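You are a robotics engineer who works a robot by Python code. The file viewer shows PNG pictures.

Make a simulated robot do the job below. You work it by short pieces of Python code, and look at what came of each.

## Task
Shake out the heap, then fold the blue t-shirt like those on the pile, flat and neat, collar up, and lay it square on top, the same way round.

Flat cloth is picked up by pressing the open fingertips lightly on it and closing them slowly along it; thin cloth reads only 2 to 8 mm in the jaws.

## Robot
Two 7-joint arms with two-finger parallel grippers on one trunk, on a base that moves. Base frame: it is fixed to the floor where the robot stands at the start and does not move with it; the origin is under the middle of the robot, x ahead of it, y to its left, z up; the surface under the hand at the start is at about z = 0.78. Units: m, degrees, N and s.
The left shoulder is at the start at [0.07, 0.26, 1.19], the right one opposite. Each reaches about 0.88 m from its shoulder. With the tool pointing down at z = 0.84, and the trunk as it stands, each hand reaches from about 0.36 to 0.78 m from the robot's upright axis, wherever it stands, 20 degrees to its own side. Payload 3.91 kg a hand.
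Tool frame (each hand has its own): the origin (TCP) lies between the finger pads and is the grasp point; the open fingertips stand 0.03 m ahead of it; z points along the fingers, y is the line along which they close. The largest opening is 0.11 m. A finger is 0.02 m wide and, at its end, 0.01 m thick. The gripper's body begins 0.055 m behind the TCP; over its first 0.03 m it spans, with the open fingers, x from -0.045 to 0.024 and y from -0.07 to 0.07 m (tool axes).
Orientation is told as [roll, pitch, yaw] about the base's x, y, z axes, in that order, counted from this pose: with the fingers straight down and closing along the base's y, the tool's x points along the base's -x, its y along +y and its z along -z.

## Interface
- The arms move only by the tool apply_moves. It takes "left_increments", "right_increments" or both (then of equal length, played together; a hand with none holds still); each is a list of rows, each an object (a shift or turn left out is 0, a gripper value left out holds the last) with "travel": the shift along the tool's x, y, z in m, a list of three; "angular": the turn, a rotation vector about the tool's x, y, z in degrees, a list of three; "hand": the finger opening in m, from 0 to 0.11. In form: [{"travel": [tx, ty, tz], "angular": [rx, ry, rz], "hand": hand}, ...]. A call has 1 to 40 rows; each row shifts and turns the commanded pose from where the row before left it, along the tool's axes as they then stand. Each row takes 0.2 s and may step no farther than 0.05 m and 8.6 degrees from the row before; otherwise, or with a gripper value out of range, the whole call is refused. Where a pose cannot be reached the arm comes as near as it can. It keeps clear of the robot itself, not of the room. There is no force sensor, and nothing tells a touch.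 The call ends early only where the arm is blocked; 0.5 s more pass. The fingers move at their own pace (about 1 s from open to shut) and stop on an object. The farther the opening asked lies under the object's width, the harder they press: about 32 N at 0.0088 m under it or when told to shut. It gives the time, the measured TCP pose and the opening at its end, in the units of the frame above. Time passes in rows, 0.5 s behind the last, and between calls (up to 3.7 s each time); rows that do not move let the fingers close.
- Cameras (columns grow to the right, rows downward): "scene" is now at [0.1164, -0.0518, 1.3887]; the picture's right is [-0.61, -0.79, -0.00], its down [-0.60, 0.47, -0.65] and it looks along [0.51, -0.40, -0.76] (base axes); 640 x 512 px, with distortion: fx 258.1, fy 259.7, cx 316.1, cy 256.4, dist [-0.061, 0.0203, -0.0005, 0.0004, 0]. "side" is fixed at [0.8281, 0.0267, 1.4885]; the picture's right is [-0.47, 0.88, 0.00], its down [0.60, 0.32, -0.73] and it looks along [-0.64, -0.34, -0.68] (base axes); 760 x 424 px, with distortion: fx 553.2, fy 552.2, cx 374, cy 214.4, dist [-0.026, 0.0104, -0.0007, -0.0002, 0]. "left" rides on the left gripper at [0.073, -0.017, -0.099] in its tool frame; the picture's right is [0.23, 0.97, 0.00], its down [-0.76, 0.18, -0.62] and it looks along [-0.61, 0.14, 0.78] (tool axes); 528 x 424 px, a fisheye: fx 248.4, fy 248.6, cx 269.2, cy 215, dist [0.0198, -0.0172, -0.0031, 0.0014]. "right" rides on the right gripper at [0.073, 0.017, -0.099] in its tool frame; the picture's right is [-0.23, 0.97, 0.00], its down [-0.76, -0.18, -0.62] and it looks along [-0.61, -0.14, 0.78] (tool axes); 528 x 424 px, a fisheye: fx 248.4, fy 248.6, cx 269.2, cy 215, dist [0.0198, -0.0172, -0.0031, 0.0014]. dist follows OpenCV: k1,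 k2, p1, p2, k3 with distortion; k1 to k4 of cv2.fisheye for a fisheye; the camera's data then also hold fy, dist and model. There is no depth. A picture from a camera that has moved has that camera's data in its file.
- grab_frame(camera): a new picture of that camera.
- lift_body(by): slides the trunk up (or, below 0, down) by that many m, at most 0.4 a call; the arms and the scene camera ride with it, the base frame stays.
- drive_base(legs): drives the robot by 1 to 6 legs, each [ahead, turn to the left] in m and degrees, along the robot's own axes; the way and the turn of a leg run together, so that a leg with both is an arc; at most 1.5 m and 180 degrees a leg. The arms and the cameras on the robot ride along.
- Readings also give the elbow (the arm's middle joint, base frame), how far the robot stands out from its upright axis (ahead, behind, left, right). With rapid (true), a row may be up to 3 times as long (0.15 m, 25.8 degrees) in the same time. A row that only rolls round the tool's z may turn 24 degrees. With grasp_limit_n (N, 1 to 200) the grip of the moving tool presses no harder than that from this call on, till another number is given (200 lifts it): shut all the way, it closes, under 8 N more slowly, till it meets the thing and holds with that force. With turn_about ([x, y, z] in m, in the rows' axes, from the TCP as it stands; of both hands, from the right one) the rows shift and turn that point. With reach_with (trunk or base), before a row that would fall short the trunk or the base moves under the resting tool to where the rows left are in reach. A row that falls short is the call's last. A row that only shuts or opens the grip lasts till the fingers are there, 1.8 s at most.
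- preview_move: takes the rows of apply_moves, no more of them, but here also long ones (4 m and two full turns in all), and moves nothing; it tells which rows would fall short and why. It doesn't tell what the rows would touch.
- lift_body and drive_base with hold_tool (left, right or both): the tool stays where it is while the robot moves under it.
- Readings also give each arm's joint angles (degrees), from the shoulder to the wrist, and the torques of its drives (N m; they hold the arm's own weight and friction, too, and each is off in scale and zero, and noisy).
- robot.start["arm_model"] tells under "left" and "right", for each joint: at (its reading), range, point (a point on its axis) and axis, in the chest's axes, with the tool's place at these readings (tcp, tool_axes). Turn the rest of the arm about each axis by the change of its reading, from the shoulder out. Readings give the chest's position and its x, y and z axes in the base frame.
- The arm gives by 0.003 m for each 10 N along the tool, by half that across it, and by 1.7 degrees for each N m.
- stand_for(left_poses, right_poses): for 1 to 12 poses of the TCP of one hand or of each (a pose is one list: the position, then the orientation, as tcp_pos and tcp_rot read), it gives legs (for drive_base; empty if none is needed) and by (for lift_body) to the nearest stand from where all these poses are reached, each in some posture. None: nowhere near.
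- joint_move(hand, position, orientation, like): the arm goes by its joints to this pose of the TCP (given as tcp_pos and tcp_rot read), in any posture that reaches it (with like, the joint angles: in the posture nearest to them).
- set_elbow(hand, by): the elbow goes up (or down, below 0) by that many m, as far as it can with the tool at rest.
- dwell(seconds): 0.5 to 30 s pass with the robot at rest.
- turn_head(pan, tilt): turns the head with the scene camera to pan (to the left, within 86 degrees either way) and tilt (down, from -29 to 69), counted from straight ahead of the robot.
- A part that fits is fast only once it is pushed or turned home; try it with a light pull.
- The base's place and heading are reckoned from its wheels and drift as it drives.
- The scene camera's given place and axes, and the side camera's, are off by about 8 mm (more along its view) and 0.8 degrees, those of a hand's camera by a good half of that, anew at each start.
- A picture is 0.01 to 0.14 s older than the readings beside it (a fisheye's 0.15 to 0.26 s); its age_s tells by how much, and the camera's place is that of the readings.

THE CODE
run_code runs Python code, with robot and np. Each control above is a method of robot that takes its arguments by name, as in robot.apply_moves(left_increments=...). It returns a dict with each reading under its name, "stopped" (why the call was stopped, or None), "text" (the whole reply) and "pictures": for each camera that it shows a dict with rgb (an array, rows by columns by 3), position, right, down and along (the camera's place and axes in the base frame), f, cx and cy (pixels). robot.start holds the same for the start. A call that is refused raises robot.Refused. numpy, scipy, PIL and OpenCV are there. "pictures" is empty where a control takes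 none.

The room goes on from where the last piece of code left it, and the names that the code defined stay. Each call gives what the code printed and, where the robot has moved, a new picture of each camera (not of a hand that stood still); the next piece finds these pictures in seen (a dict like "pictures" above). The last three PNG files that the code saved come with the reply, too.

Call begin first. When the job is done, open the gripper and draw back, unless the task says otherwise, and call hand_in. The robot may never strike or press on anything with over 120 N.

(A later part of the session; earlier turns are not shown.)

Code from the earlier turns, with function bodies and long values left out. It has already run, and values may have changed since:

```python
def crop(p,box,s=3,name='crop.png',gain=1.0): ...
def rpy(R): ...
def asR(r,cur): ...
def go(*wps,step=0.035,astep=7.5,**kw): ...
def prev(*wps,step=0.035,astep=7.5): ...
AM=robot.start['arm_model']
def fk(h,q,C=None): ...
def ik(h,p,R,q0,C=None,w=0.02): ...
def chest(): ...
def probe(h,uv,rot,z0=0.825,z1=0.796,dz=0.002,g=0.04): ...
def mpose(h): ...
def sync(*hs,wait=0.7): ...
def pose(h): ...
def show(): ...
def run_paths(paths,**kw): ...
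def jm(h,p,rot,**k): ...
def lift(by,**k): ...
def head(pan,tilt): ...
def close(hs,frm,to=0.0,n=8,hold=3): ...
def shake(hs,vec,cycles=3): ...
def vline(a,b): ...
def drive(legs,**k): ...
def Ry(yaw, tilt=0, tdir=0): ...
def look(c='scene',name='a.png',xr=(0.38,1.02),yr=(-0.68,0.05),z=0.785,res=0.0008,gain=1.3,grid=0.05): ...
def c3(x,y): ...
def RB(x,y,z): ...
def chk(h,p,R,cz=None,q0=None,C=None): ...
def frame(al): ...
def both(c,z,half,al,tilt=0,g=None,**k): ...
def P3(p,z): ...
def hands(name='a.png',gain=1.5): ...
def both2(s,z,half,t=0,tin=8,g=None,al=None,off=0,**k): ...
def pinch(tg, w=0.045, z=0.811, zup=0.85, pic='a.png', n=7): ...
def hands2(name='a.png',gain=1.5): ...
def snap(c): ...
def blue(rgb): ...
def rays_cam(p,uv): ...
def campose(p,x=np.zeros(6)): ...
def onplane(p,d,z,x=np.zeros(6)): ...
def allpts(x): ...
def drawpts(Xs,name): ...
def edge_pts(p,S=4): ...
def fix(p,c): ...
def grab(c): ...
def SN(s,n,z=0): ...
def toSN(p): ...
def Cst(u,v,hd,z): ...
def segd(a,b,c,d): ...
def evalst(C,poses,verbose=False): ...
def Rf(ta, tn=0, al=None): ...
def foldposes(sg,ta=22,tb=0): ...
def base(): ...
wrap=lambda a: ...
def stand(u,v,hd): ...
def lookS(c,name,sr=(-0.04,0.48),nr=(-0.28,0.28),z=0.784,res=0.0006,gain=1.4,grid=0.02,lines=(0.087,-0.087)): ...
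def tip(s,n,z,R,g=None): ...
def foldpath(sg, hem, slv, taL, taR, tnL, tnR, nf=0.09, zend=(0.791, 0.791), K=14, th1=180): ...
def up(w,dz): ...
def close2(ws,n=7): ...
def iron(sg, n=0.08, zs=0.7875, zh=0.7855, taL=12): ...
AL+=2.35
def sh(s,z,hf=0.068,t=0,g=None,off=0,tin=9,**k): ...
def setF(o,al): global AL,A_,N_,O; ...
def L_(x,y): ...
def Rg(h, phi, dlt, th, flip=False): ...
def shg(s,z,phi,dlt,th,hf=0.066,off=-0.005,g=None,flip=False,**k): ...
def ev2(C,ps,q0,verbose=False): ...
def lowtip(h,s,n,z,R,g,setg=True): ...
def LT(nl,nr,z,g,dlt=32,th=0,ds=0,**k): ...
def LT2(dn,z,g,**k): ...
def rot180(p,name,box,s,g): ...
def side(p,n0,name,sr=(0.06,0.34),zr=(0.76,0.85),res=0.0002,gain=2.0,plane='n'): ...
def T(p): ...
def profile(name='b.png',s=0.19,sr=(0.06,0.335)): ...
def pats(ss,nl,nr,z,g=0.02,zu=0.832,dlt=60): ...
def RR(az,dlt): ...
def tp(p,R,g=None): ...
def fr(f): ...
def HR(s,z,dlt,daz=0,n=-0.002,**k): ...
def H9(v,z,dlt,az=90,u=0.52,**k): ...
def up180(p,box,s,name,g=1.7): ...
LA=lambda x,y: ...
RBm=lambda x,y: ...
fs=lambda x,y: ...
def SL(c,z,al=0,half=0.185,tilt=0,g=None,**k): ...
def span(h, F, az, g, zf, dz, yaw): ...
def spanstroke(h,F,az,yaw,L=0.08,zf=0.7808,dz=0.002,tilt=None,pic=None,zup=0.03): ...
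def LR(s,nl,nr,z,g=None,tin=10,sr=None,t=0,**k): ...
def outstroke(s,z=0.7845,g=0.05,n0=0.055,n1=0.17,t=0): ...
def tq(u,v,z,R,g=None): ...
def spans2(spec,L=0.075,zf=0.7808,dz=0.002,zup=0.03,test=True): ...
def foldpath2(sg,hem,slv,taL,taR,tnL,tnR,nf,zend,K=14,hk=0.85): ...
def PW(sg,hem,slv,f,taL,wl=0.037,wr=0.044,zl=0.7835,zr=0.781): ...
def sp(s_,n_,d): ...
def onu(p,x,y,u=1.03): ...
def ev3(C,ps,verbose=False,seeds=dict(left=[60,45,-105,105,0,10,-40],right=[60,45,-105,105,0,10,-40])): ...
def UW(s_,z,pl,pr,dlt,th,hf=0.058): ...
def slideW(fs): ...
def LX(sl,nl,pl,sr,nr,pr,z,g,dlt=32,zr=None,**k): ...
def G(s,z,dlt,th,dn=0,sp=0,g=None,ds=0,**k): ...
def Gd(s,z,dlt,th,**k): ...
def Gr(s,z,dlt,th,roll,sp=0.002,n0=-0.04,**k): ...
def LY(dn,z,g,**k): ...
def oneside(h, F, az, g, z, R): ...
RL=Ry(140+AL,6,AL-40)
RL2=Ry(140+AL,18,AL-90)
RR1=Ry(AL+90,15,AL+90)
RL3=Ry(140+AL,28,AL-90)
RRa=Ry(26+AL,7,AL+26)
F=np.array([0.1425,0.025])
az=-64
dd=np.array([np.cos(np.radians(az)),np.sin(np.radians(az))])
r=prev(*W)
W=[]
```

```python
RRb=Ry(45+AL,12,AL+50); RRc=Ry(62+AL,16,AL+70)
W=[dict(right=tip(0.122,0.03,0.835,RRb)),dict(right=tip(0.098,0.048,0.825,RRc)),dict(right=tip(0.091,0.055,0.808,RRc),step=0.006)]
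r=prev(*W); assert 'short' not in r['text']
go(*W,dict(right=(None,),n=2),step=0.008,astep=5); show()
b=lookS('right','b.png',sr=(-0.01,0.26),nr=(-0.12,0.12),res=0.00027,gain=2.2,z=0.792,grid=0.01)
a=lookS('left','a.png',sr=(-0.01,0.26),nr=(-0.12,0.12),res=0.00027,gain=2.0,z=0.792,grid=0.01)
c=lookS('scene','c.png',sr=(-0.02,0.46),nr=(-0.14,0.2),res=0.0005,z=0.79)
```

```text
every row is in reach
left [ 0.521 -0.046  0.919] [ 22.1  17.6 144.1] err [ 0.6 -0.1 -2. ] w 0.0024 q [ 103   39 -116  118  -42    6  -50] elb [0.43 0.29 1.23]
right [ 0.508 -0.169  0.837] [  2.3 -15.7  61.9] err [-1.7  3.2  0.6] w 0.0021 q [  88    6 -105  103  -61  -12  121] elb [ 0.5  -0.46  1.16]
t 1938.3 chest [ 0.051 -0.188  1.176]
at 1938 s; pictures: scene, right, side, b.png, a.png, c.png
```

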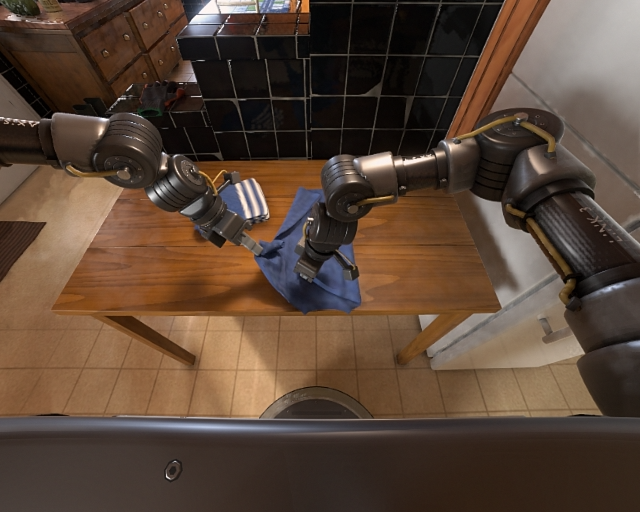

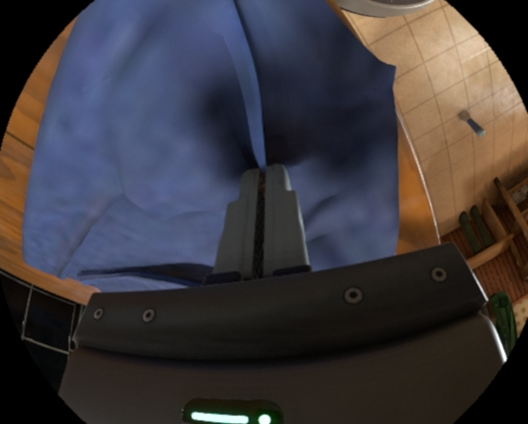

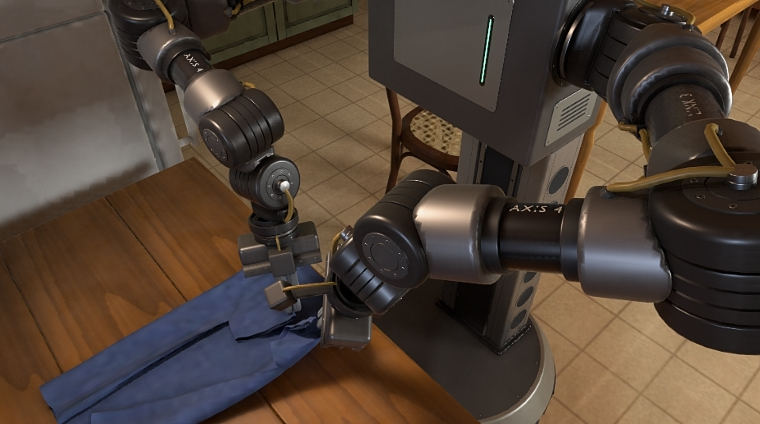

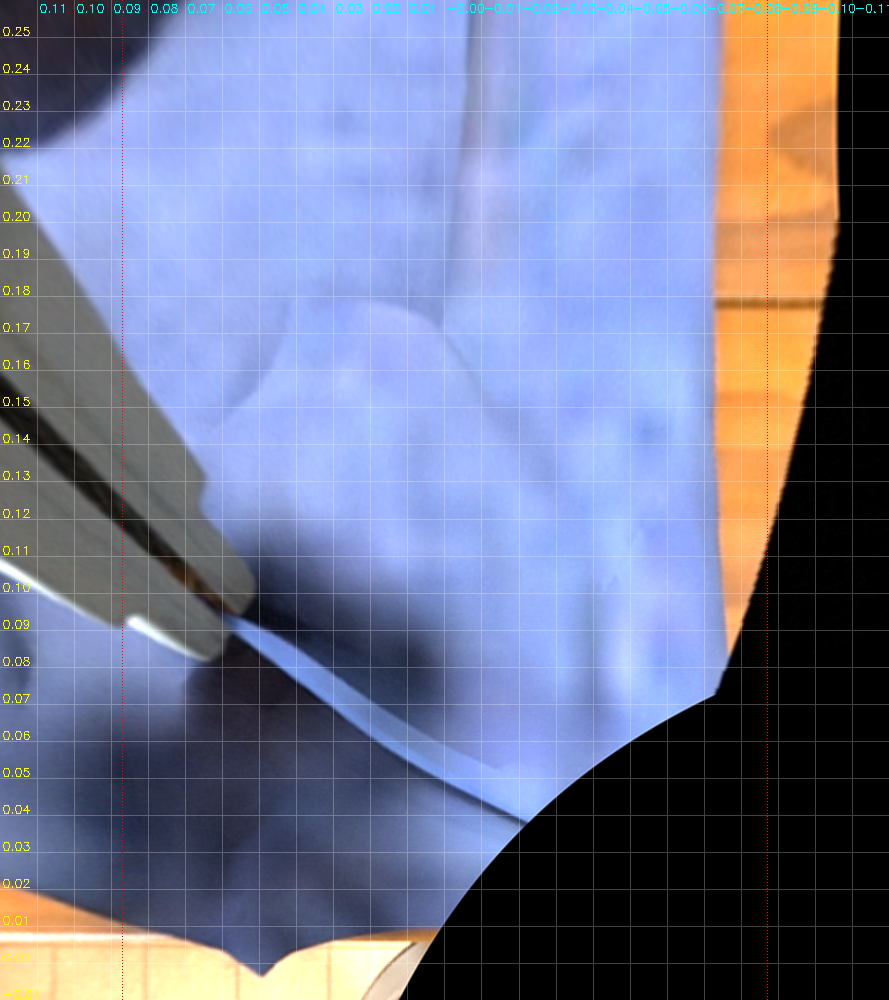

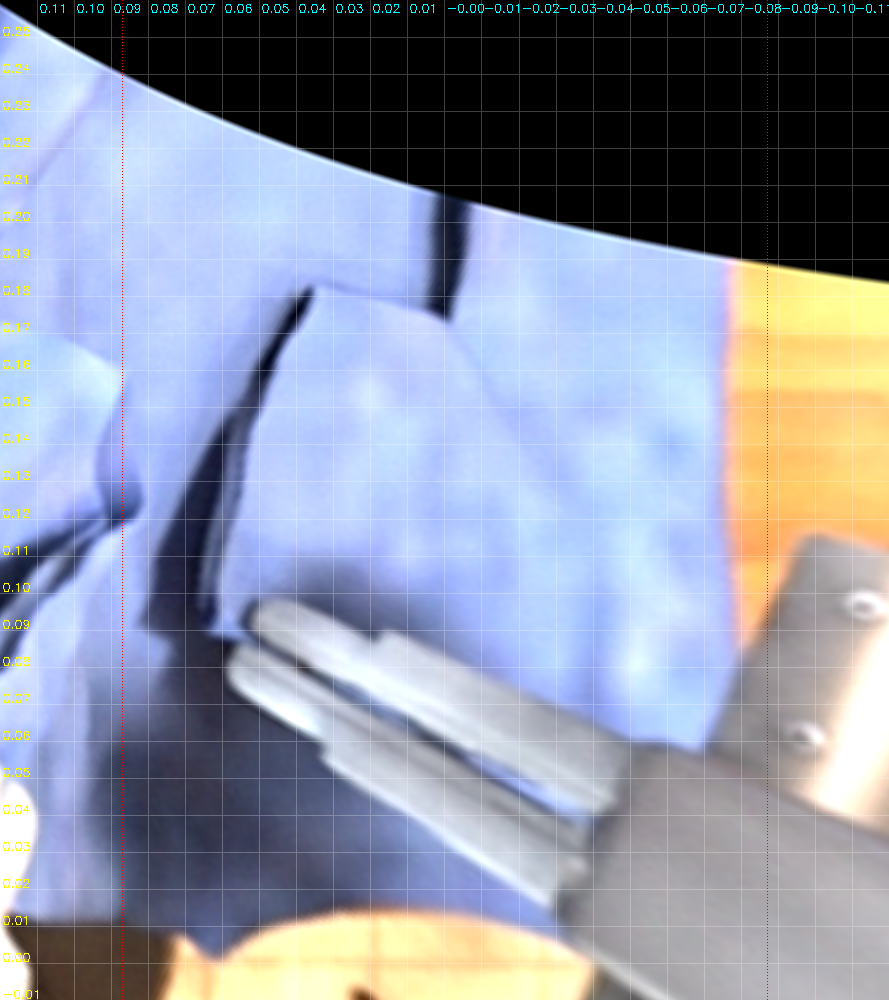

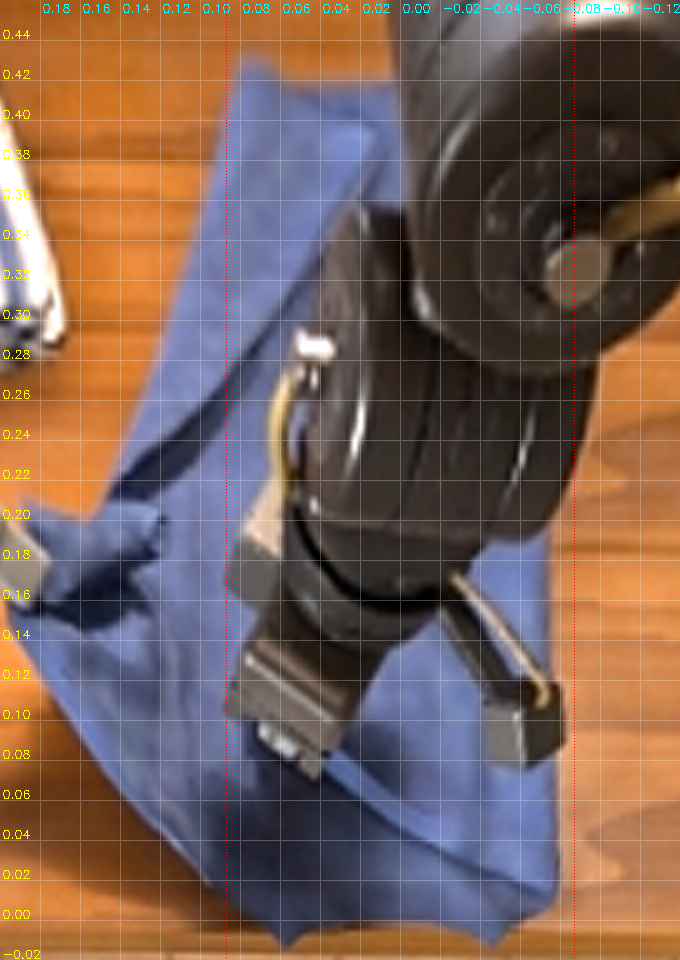

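```python
W=[dict(right=tip(0.097,0.046,0.80,RRc)),dict(right=tip(0.103,0.038,0.795,RRc))]
go(*W,dict(right=(None,),n=3),step=0.004); show()
b=lookS('right','b.png',sr=(-0.01,0.36),nr=(-0.12,0.12),res=0.00035,gain=2.2,z=0.790,grid=0.01)
a=lookS('left','a.png',sr=(-0.01,0.26),nr=(-0.12,0.12),res=0.00027,gain=2.0,z=0.790,grid=0.01)
```

```text
left [ 0.521 -0.046  0.919] [ 22.1  17.6 144.1] err [ 0.5 -0.2 -2. ] w 0.0024 q [ 103   39 -116  118  -42    6  -50] elb [0.43 0.29 1.23]
right [ 0.519 -0.189  0.824] [  2.3 -15.7  61.9] err [-2.5  0.4  0.4] w 0.0021 q [  87    9 -106  102  -59  -12  117] elb [ 0.49 -0.48  1.15]
t 1940.4 chest [ 0.051 -0.188  1.176]
at 1940 s; pictures: scene, right, side, b.png, a.png
```

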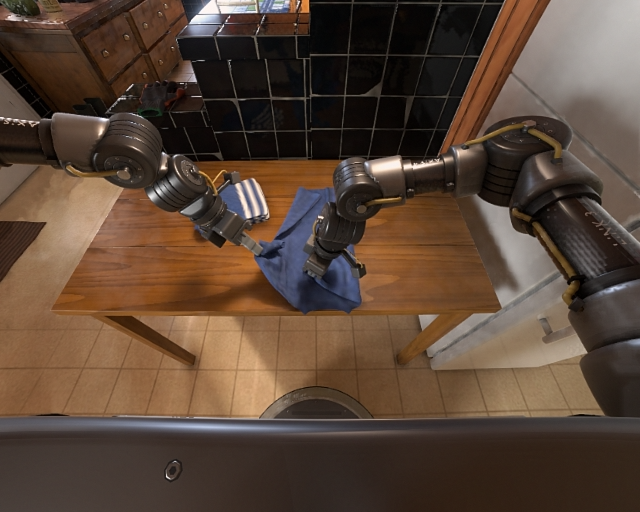

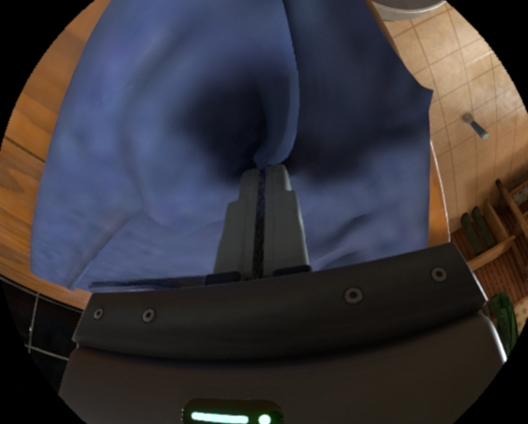

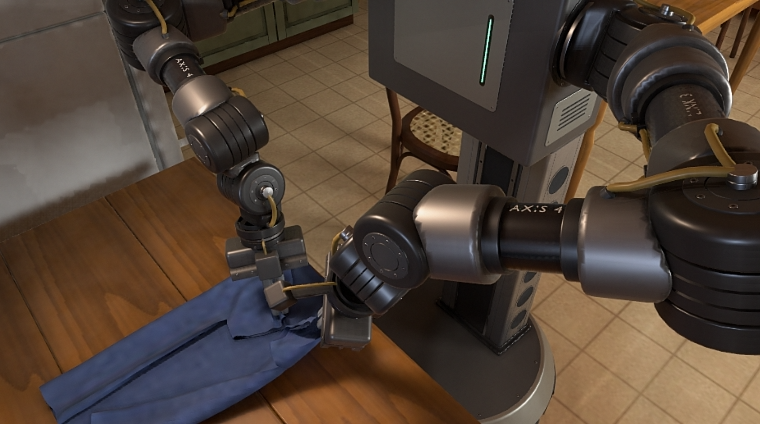

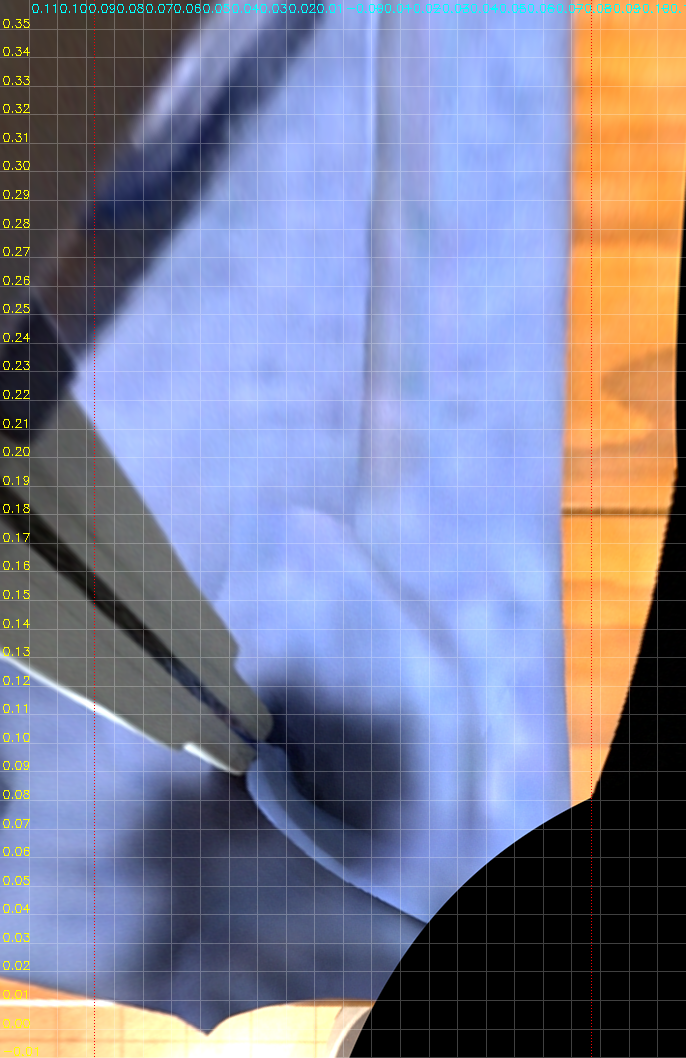

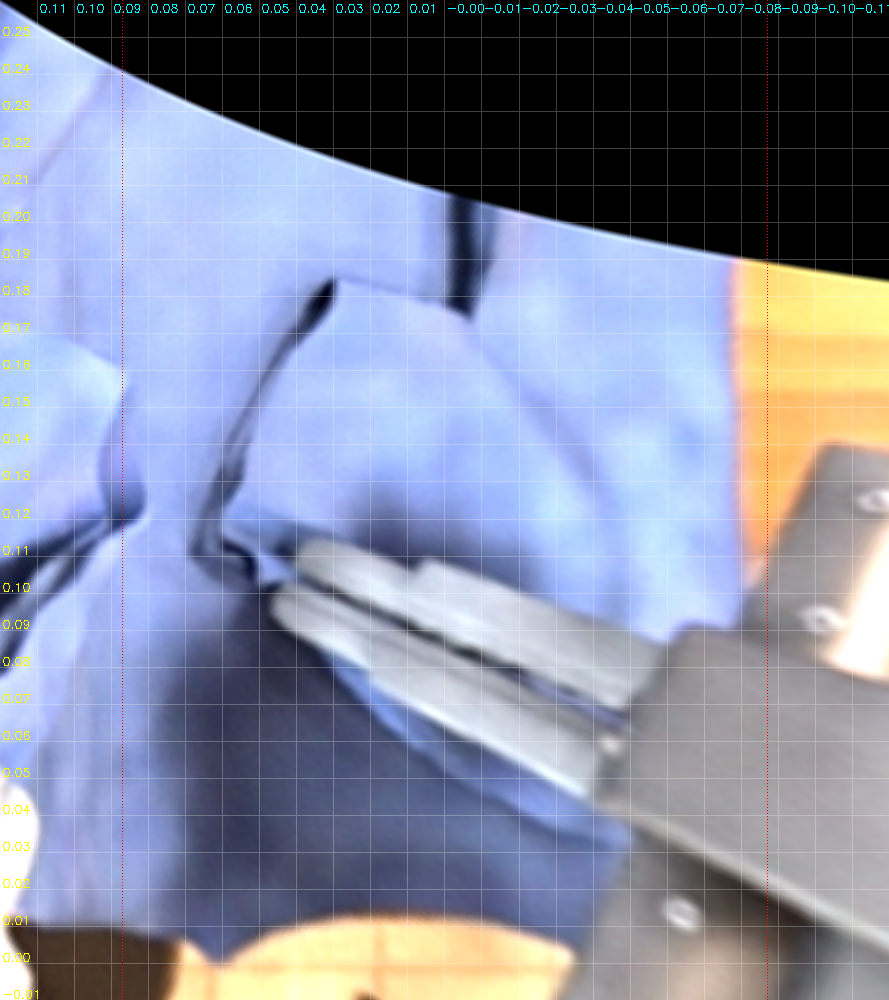

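```python
go(dict(right=tip(0.098,0.045,0.796,RRc)),dict(right=(None,None,0.012),n=2),dict(right=(None,None,0.022),n=3),dict(right=tip(0.096,0.046,0.83,RRc),step=0.008)); 
go(dict(right=tip(0.13,-0.05,0.875,RR1,0.11)),dict(right=(None,),n=3)); show()
b=lookS('right','b.png',sr=(-0.01,0.26),nr=(-0.12,0.12),res=0.00027,gain=2.2,z=0.790,grid=0.01)
a=lookS('left','a.png',sr=(-0.01,0.26),nr=(-0.12,0.12),res=0.00027,gain=2.0,z=0.790,grid=0.01)
c=lookS('scene','c.png',sr=(-0.02,0.46),nr=(-0.14,0.2),res=0.0005,z=0.787)
```

```text
left [ 0.521 -0.046  0.92 ] [ 22.1  17.6 144.1] err [ 0.4 -0.5 -1.8] w 0.0024 q [ 103   39 -116  118  -42    6  -50] elb [0.43 0.29 1.24]
right [ 0.549 -0.277  0.903] [ -0.2 -14.9  90.5] err [-3.1  0.  -1.3] w 0.1097 q [  98   21 -106  105  -60    6   83] elb [ 0.48 -0.57  1.22]
t 1945.3 chest [ 0.052 -0.188  1.177]
at 1945 s; pictures: scene, right, side, b.png, a.png, c.png
```

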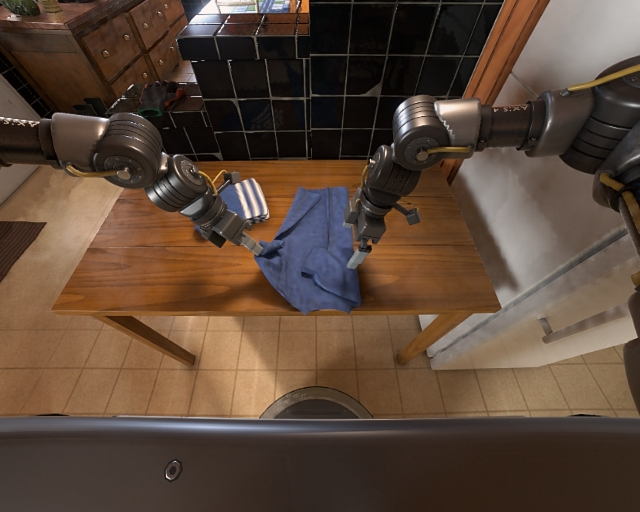

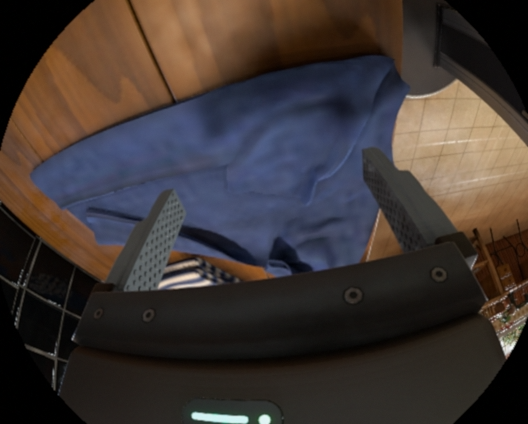

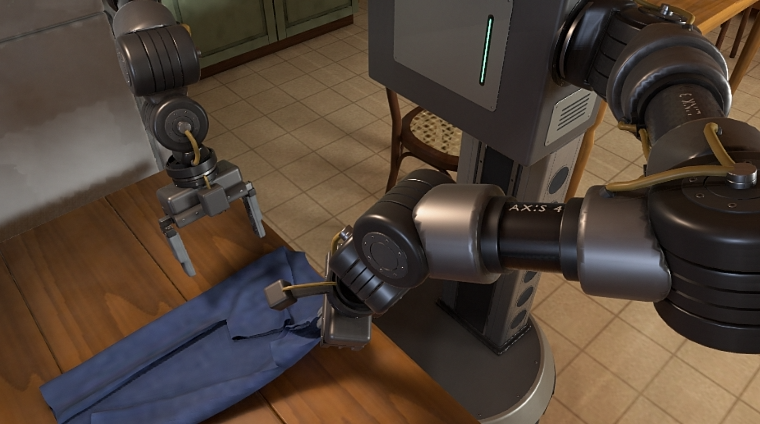

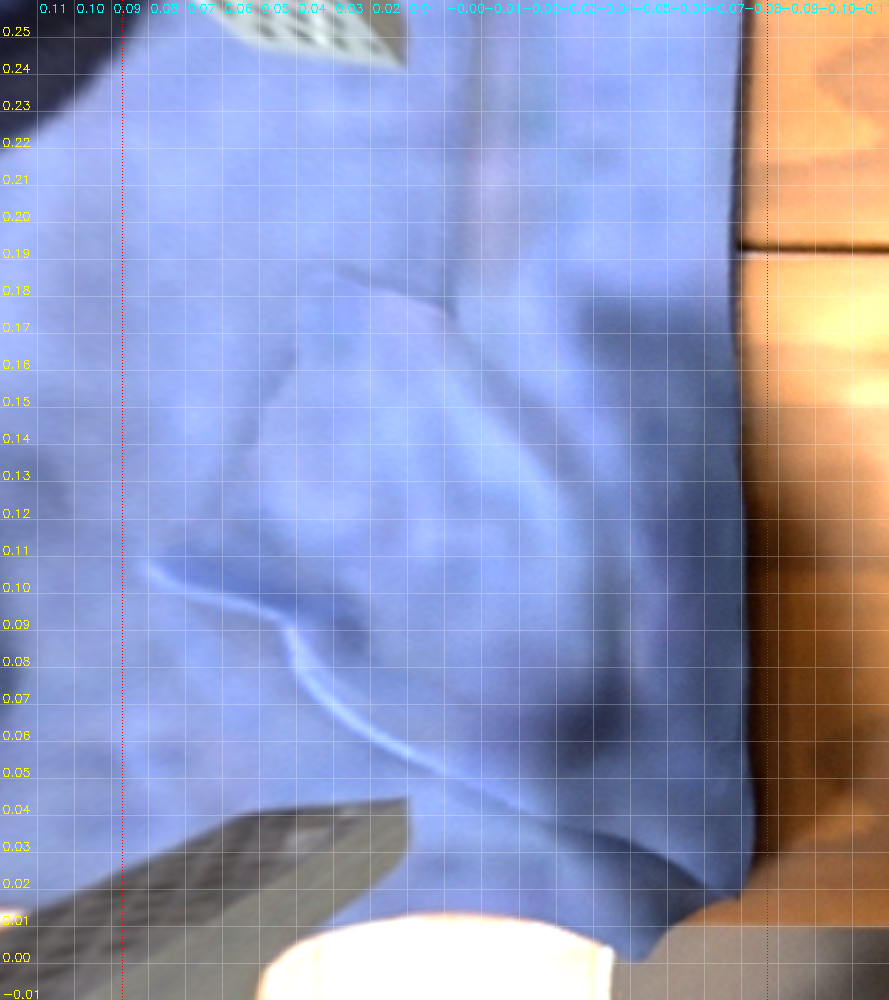

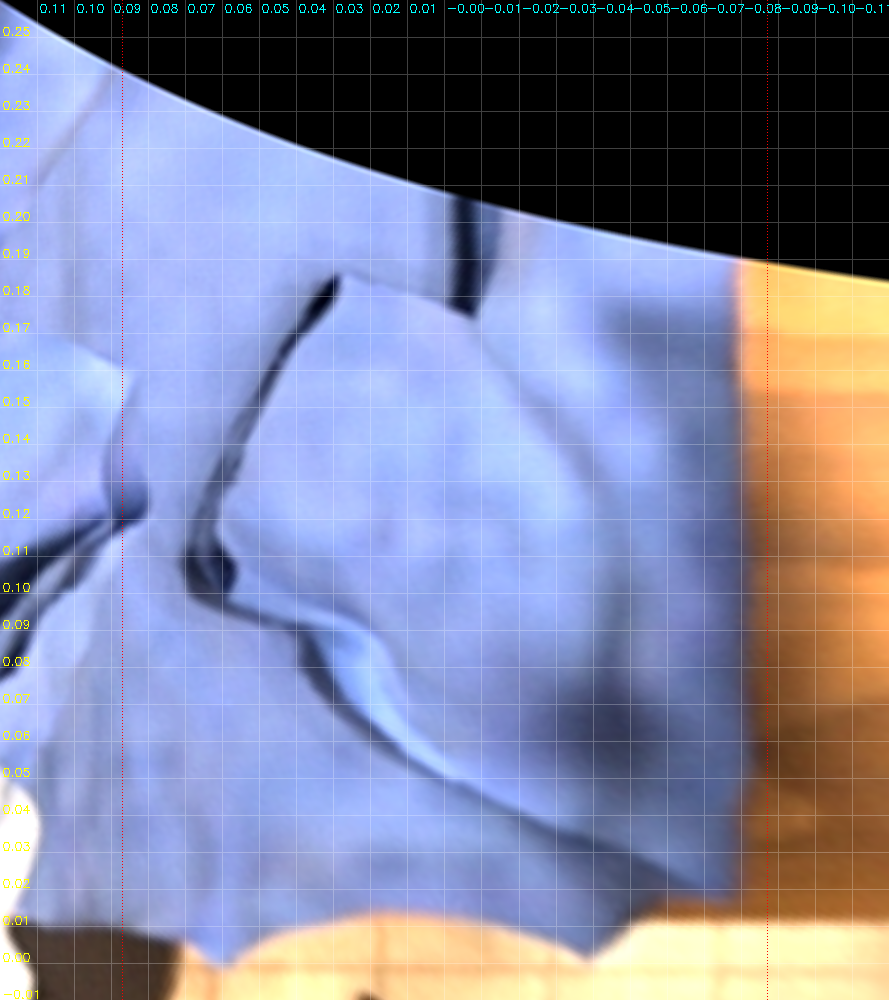

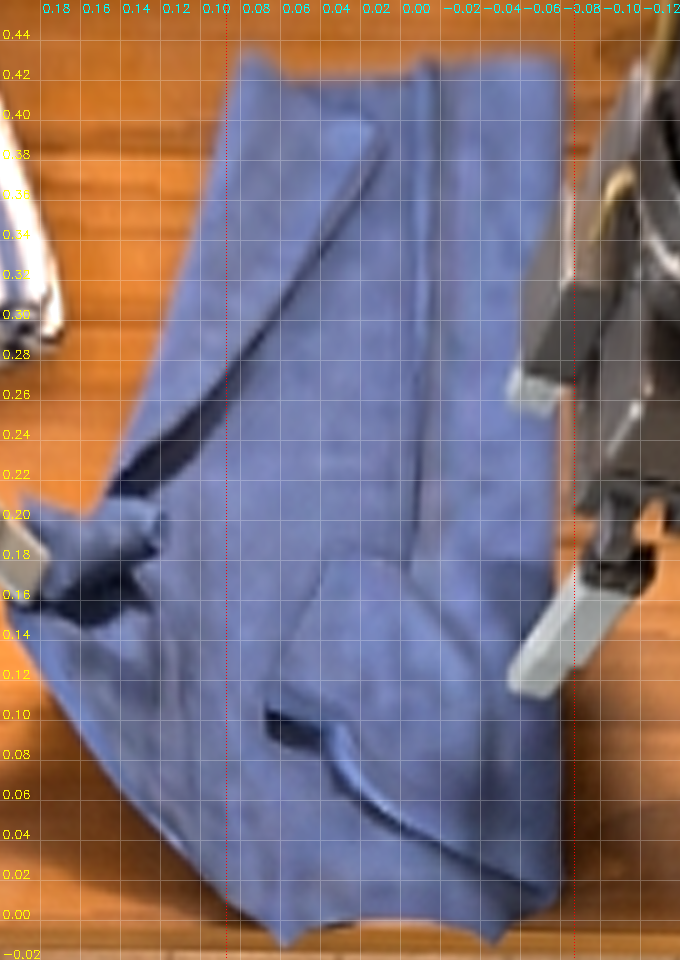

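```python
go(dict(right=tip(0.13,-0.04,0.86,Ry(135,8,90),0.0)))
ok=spans2({'right':(*sp(0.15,-0.012,-90),AL+180)},L=0.072,zf=0.7845,dz=0.003)
ok=spans2({'right':(*sp(0.095,-0.015,-90),AL+180)},L=0.072,zf=0.7845,dz=0.003)
ok=spans2({'right':(*sp(0.135,-0.058,88),AL+178)},L=0.11,zf=0.7845,dz=0.003)
ok=spans2({'right':(*sp(0.054,-0.028,62),AL+152)},L=0.108,zf=0.7845,dz=0.002)
go(dict(right=tip(0.13,-0.05,0.875,RR1,0.11)),dict(right=(None,),n=3)); show()
b=lookS('right','b.png',sr=(-0.01,0.26),nr=(-0.12,0.12),res=0.00027,gain=2.2,z=0.790,grid=0.01)
a=lookS('left','a.png',sr=(-0.01,0.26),nr=(-0.12,0.12),res=0.00027,gain=2.0,z=0.790,grid=0.01)
c=lookS('scene','c.png',sr=(-0.02,0.46),nr=(-0.14,0.2),res=0.0005,z=0.787)
```

```text
every row is in reach
left [ 0.521 -0.046  0.92 ] [ 22.1  17.6 144.1] err [ 0.5 -0.2 -1.9] w 0.0024 q [ 103   39 -116  118  -42    6  -50] elb [0.43 0.29 1.24]
right [ 0.57  -0.269  0.818] [   1.8    0.1 -179.4] err [-2.1  1.8  1.9] w 0.0723 q [  99    2 -128   90  -54    9   -4] elb [ 0.5  -0.44  1.22]
t 1953.6 chest [ 0.05  -0.188  1.177]
every row is in reach
left [ 0.521 -0.046  0.92 ] [ 22.1  17.6 144.1] err [ 0.5 -0.1 -1.9] w 0.0024 q [ 104   39 -116  118  -43    7  -50] elb [0.43 0.29 1.23]
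right [ 0.517 -0.275  0.817] [   1.9   -0.1 -179.3] err [-0.4 -0.2  0.6] w 0.072 q [ 100    4 -126  103  -56    3    5] elb [ 0.49 -0.45  1.22]
t 1960.1 chest [ 0.051 -0.186  1.172]
every row is in reach
left [ 0.521 -0.046  0.92 ] [ 22.1  17.6 144.1] err [ 0.3 -0.2 -1.8] w 0.0024 q [ 103   39 -116  118  -42    6  -50] elb [0.43 0.28 1.23]
right [ 0.559 -0.218  0.815] [ -1.3  -0.3 178.5] err [-0.1  0.5 -0.8] w 0.11 q [  97   -2 -124   88  -54    9    1] elb [ 0.5  -0.41  1.21]
t 1966.9 chest [ 0.051 -0.187  1.178]
every row is in reach
left [ 0.521 -0.046  0.92 ] [ 22.1  17.6 144.1] err [ 0.5 -0.2 -1.9] w 0.0024 q [ 104   39 -116  118  -42    7  -50] elb [0.43 0.29 1.24]
right [ 0.501 -0.197  0.816] [ -0.9  -0.1 152.5] err [-2.5 -0.7  0.7] w 0.1077 q [  96   -3 -119   98  -60    1   36] elb [ 0.5  -0.41  1.2 ]
t 1973.9 chest [ 0.051 -0.187  1.175]
left [ 0.521 -0.045  0.919] [ 22.1  17.6 144.1] err [ 0.7 -0.  -2. ] w 0.0024 q [ 104   39 -116  118  -43    7  -49] elb [0.43 0.28 1.23]
right [ 0.554 -0.277  0.903] [  0.2 -15.2  90.5] err [ 1.  -0.3 -1.2] w 0.1077 q [  99   22 -106  105  -60    7   83] elb [ 0.47 -0.56  1.22]
t 1977.3 chest [ 0.05  -0.188  1.169]
at 1977 s; pictures: scene, side, b.png, a.png, c.png
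```

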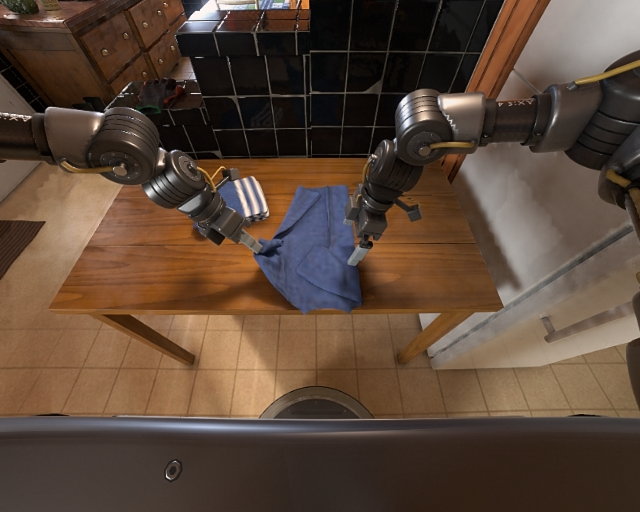

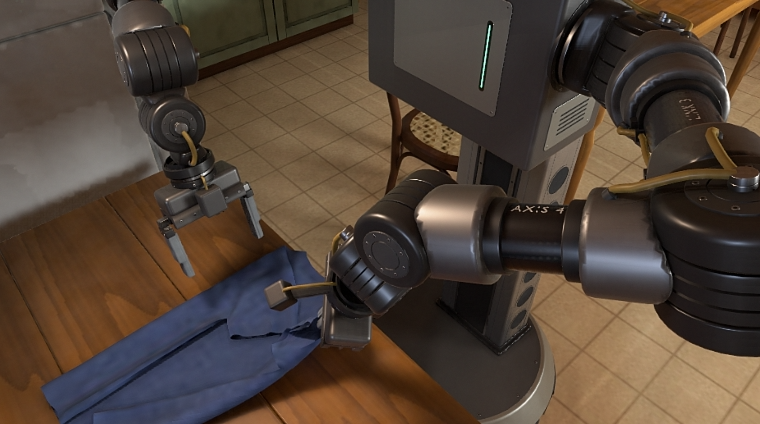

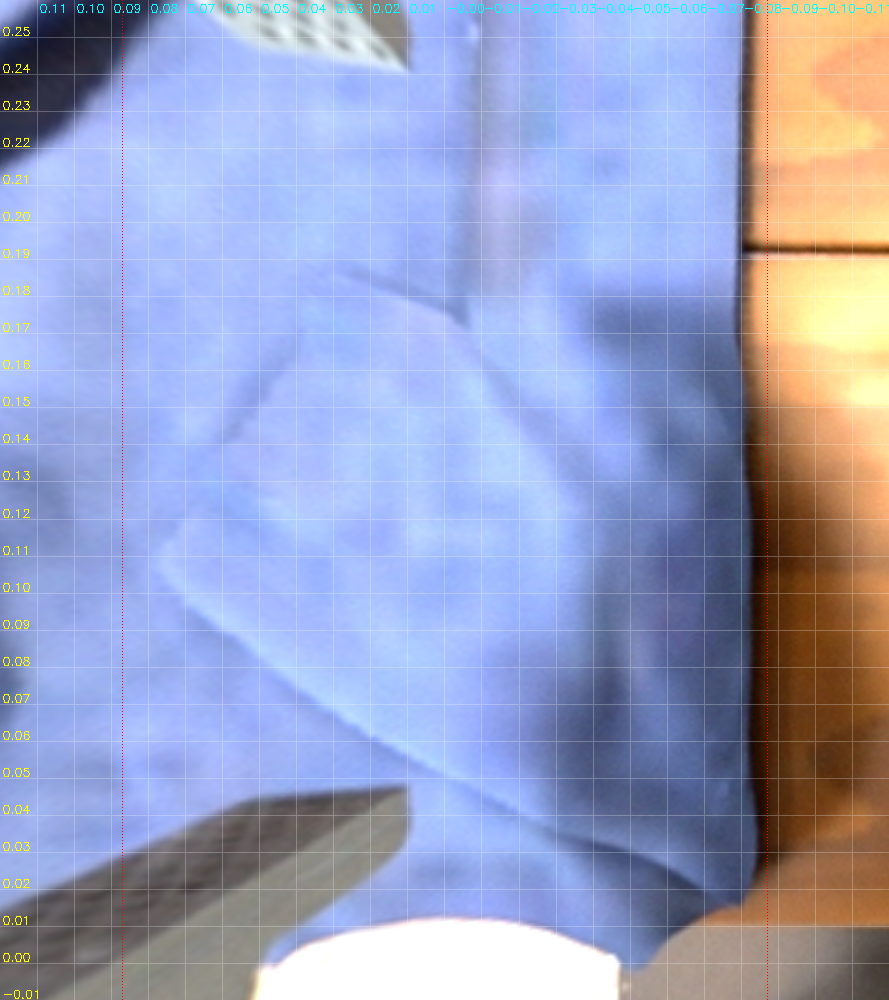

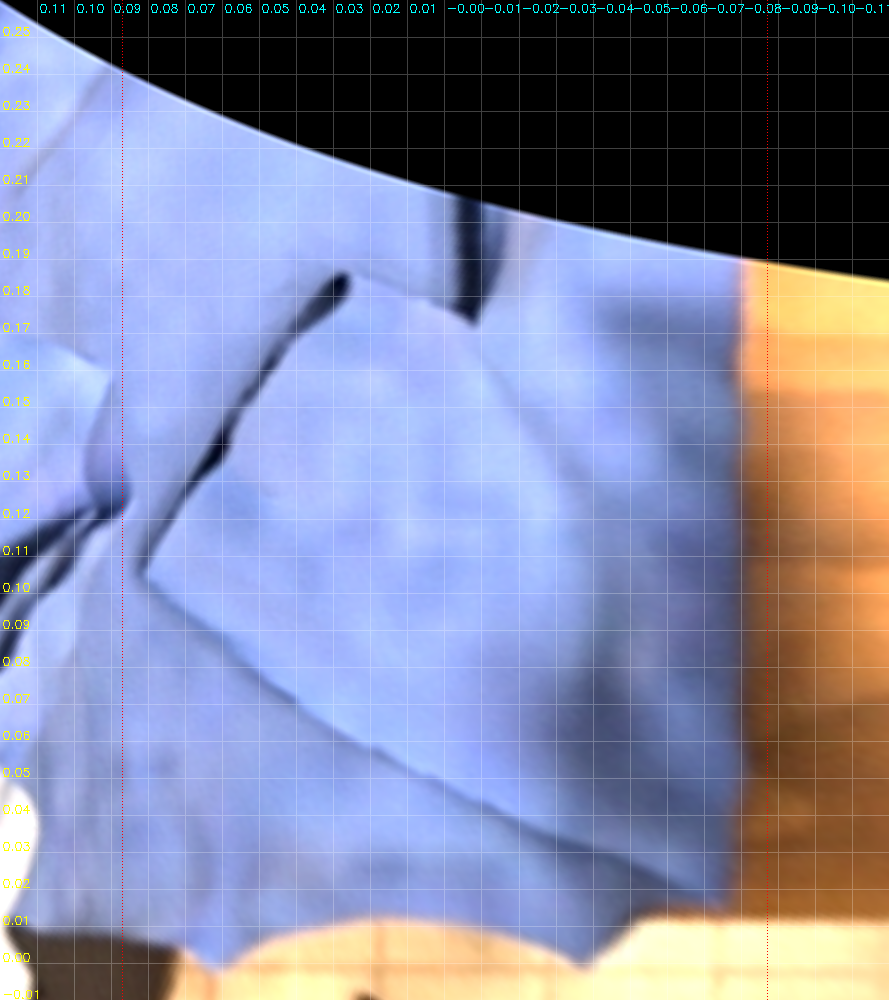

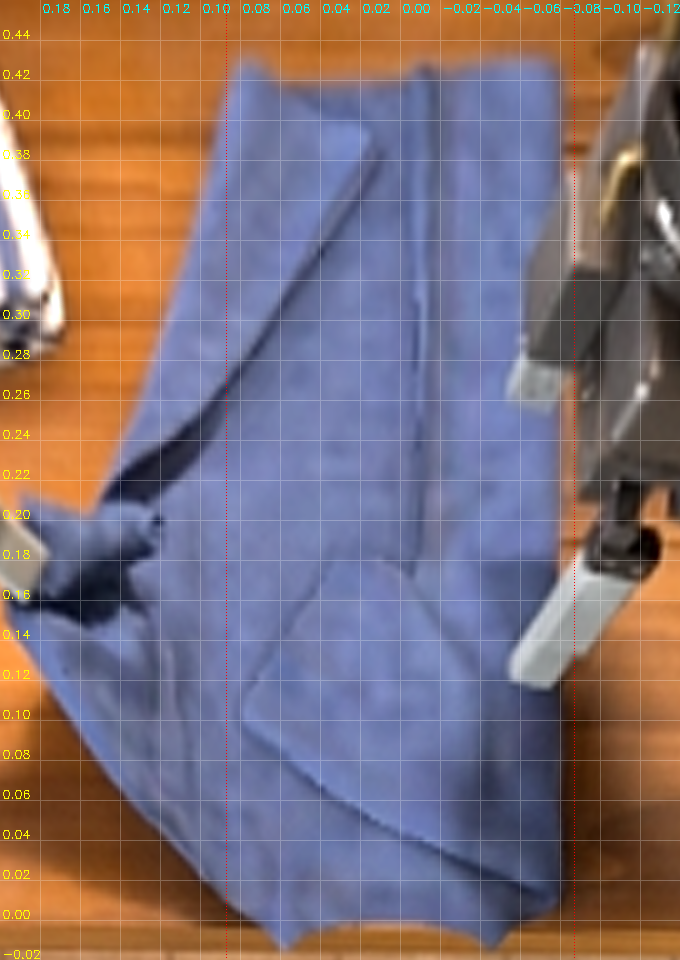

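```python
go(dict(right=tip(0.16,-0.17,0.88,Ry(AL+90,20,AL+90),0.11)))
RL4=Ry(128+AL,16,AL-80); RL5=Ry(118+AL,14,AL-65)
W=[dict(left=tip(0.097,0.085,0.918,RL2)),dict(left=tip(0.095,0.02,0.895,RL4)),dict(left=tip(0.096,-0.025,0.85,RL5)),dict(left=tip(0.098,-0.042,0.815,RL5),step=0.008)]
r=prev(*W); assert 'short' not in r['text']
go(*W,dict(left=(None,),n=3),step=0.011,astep=5); show()
a=lookS('left','a.png',sr=(-0.01,0.26),nr=(-0.12,0.12),res=0.00027,gain=2.0,z=0.792,grid=0.01)
b=lookS('right','b.png',sr=(-0.01,0.46),nr=(-0.12,0.14),res=0.0005,gain=2.2,z=0.790)
p=grab('side'); crop(p,(20,200,380,424),3.8,'c.png',1.8)
```

```text
every row is in reach
left [ 0.518 -0.255  0.843] [  0.6  13.9 118.7] err [ 1.   0.  -1.3] w 0.0024 q [  99   -5 -119   97  -48   -4  -49] elb [0.49 0.   1.22]
right [ 0.58  -0.4    0.904] [  0.1 -20.1  90.6] err [-3.4 -0.8 -3.7] w 0.1077 q [  99   38 -110  101  -57   14   64] elb [ 0.43 -0.66  1.21]
t 1984.6 chest [ 0.052 -0.188  1.176]
at 1985 s; pictures: scene, right, left, side, a.png, b.png, c.png
```

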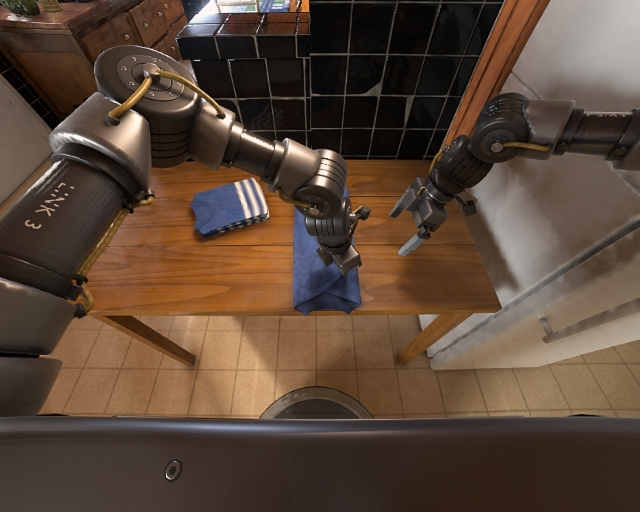

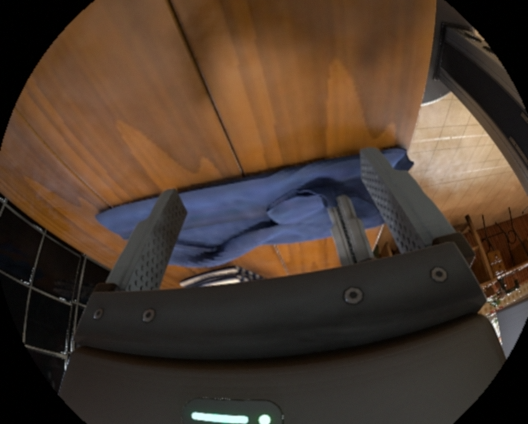

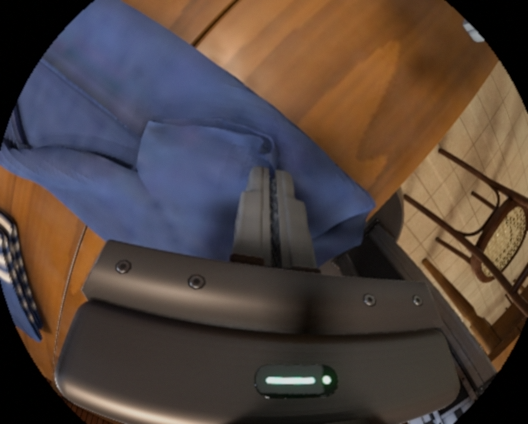

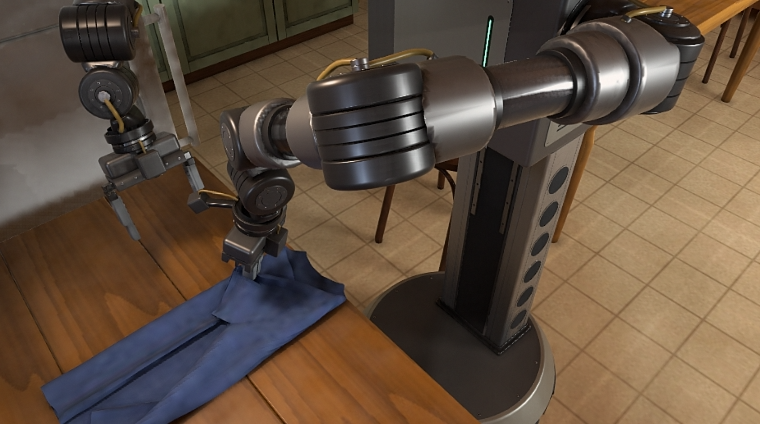

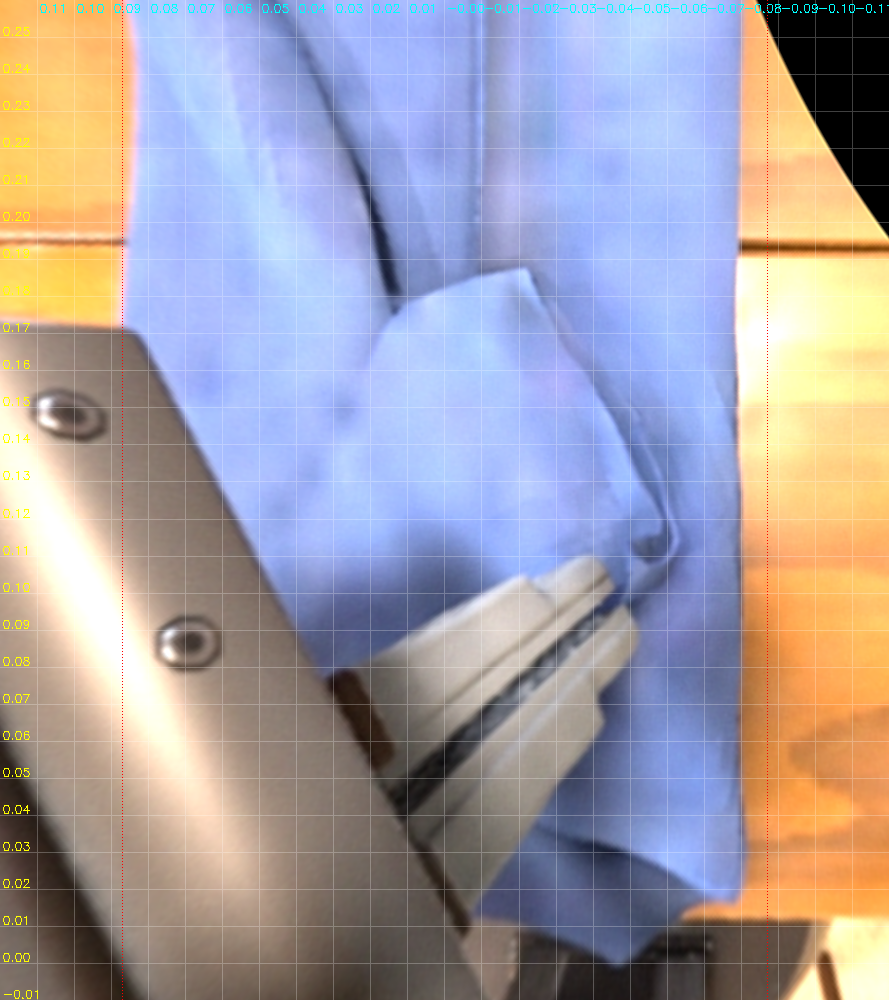

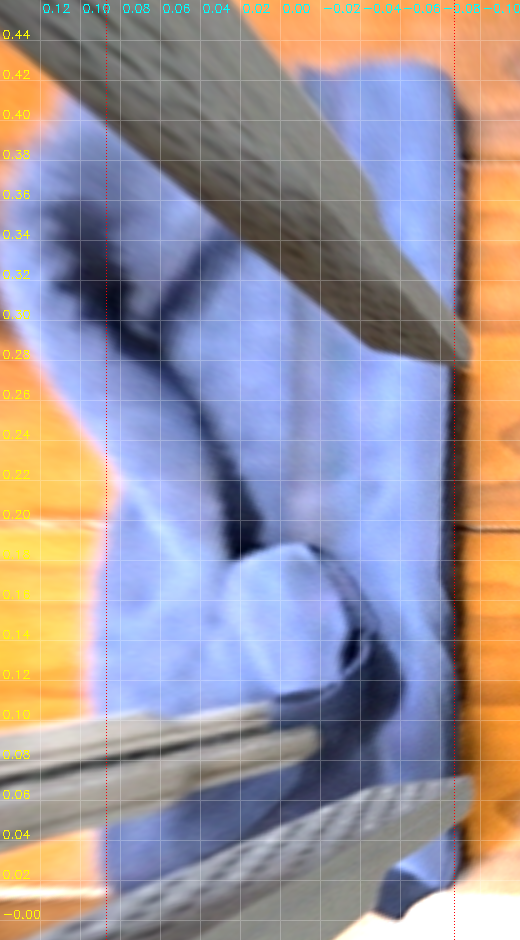

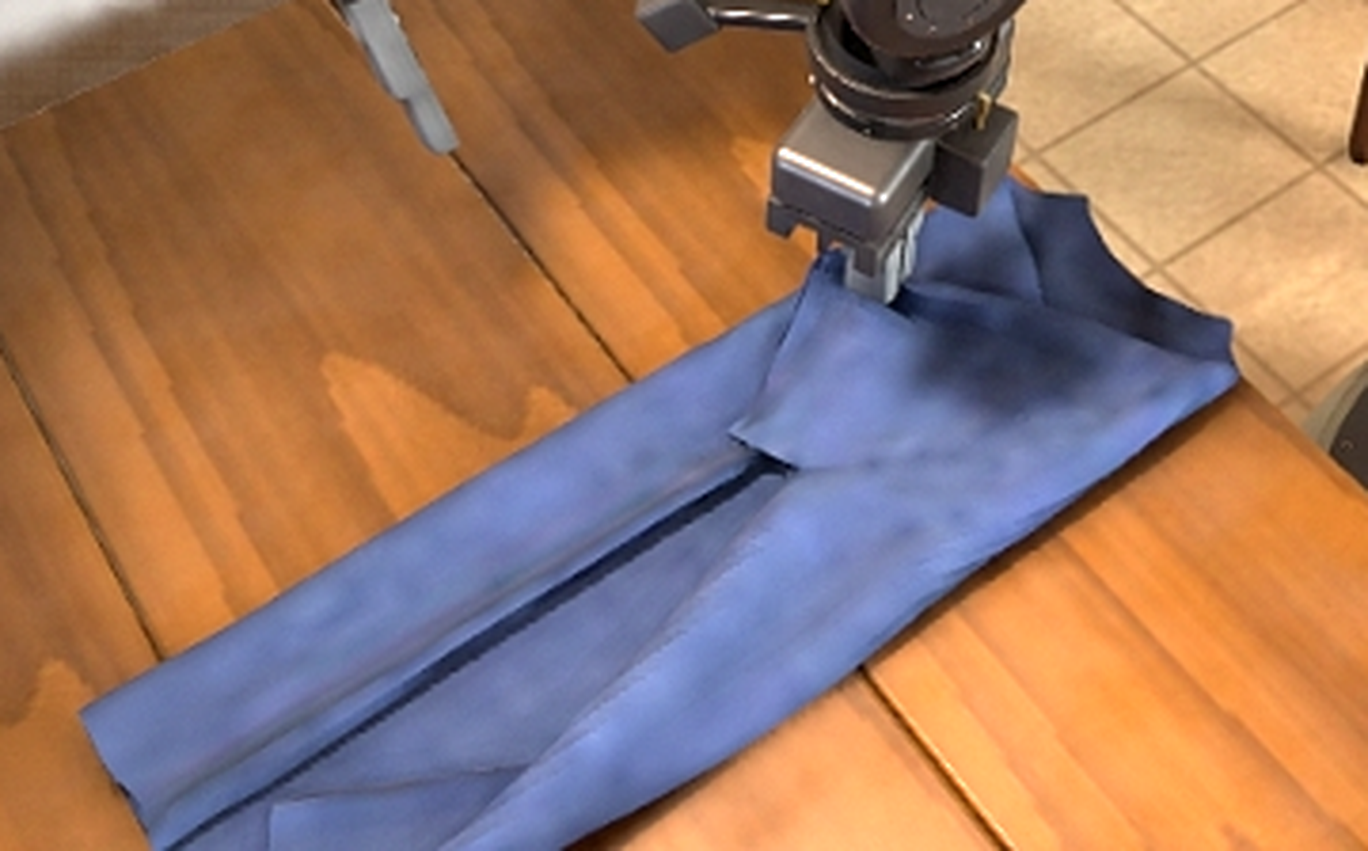

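```python
go(dict(left=tip(0.096,-0.051,0.803,RL5),step=0.005),dict(left=(None,None,0.012),n=2),dict(left=(None,None,0.022),n=3),dict(left=tip(0.094,-0.052,0.84,RL5),step=0.008))
go(dict(left=tip(0.16,0.06,0.89,Ry(-140,12,-90),0.08)),dict(left=tip(0.24,0.12,0.90,Ry(AL-90,14,AL-90),0.11)),dict(left=(None,),n=2)); show()
a=lookS('left','a.png',sr=(-0.01,0.46),nr=(-0.12,0.15),res=0.0005,gain=2.0,z=0.79)
c=lookS('scene','c.png',sr=(-0.02,0.46),nr=(-0.14,0.2),res=0.0005,z=0.787)
```

```text
left [ 0.661 -0.092  0.93 ] [  0.  -14.2 -89.3] err [ 0.5 -1.3  0.8] w 0.1094 q [  96   16 -100   74  -71   15   62] elb [0.49 0.14 1.2 ]
right [ 0.58  -0.4    0.905] [  0.1 -20.1  90.6] err [-3.5 -0.8 -3.5] w 0.1077 q [ 100   38 -110  102  -57   14   64] elb [ 0.43 -0.66  1.21]
t 1993.0 chest [ 0.051 -0.188  1.173]
at 1993 s; pictures: scene, left, side, a.png, c.png
```

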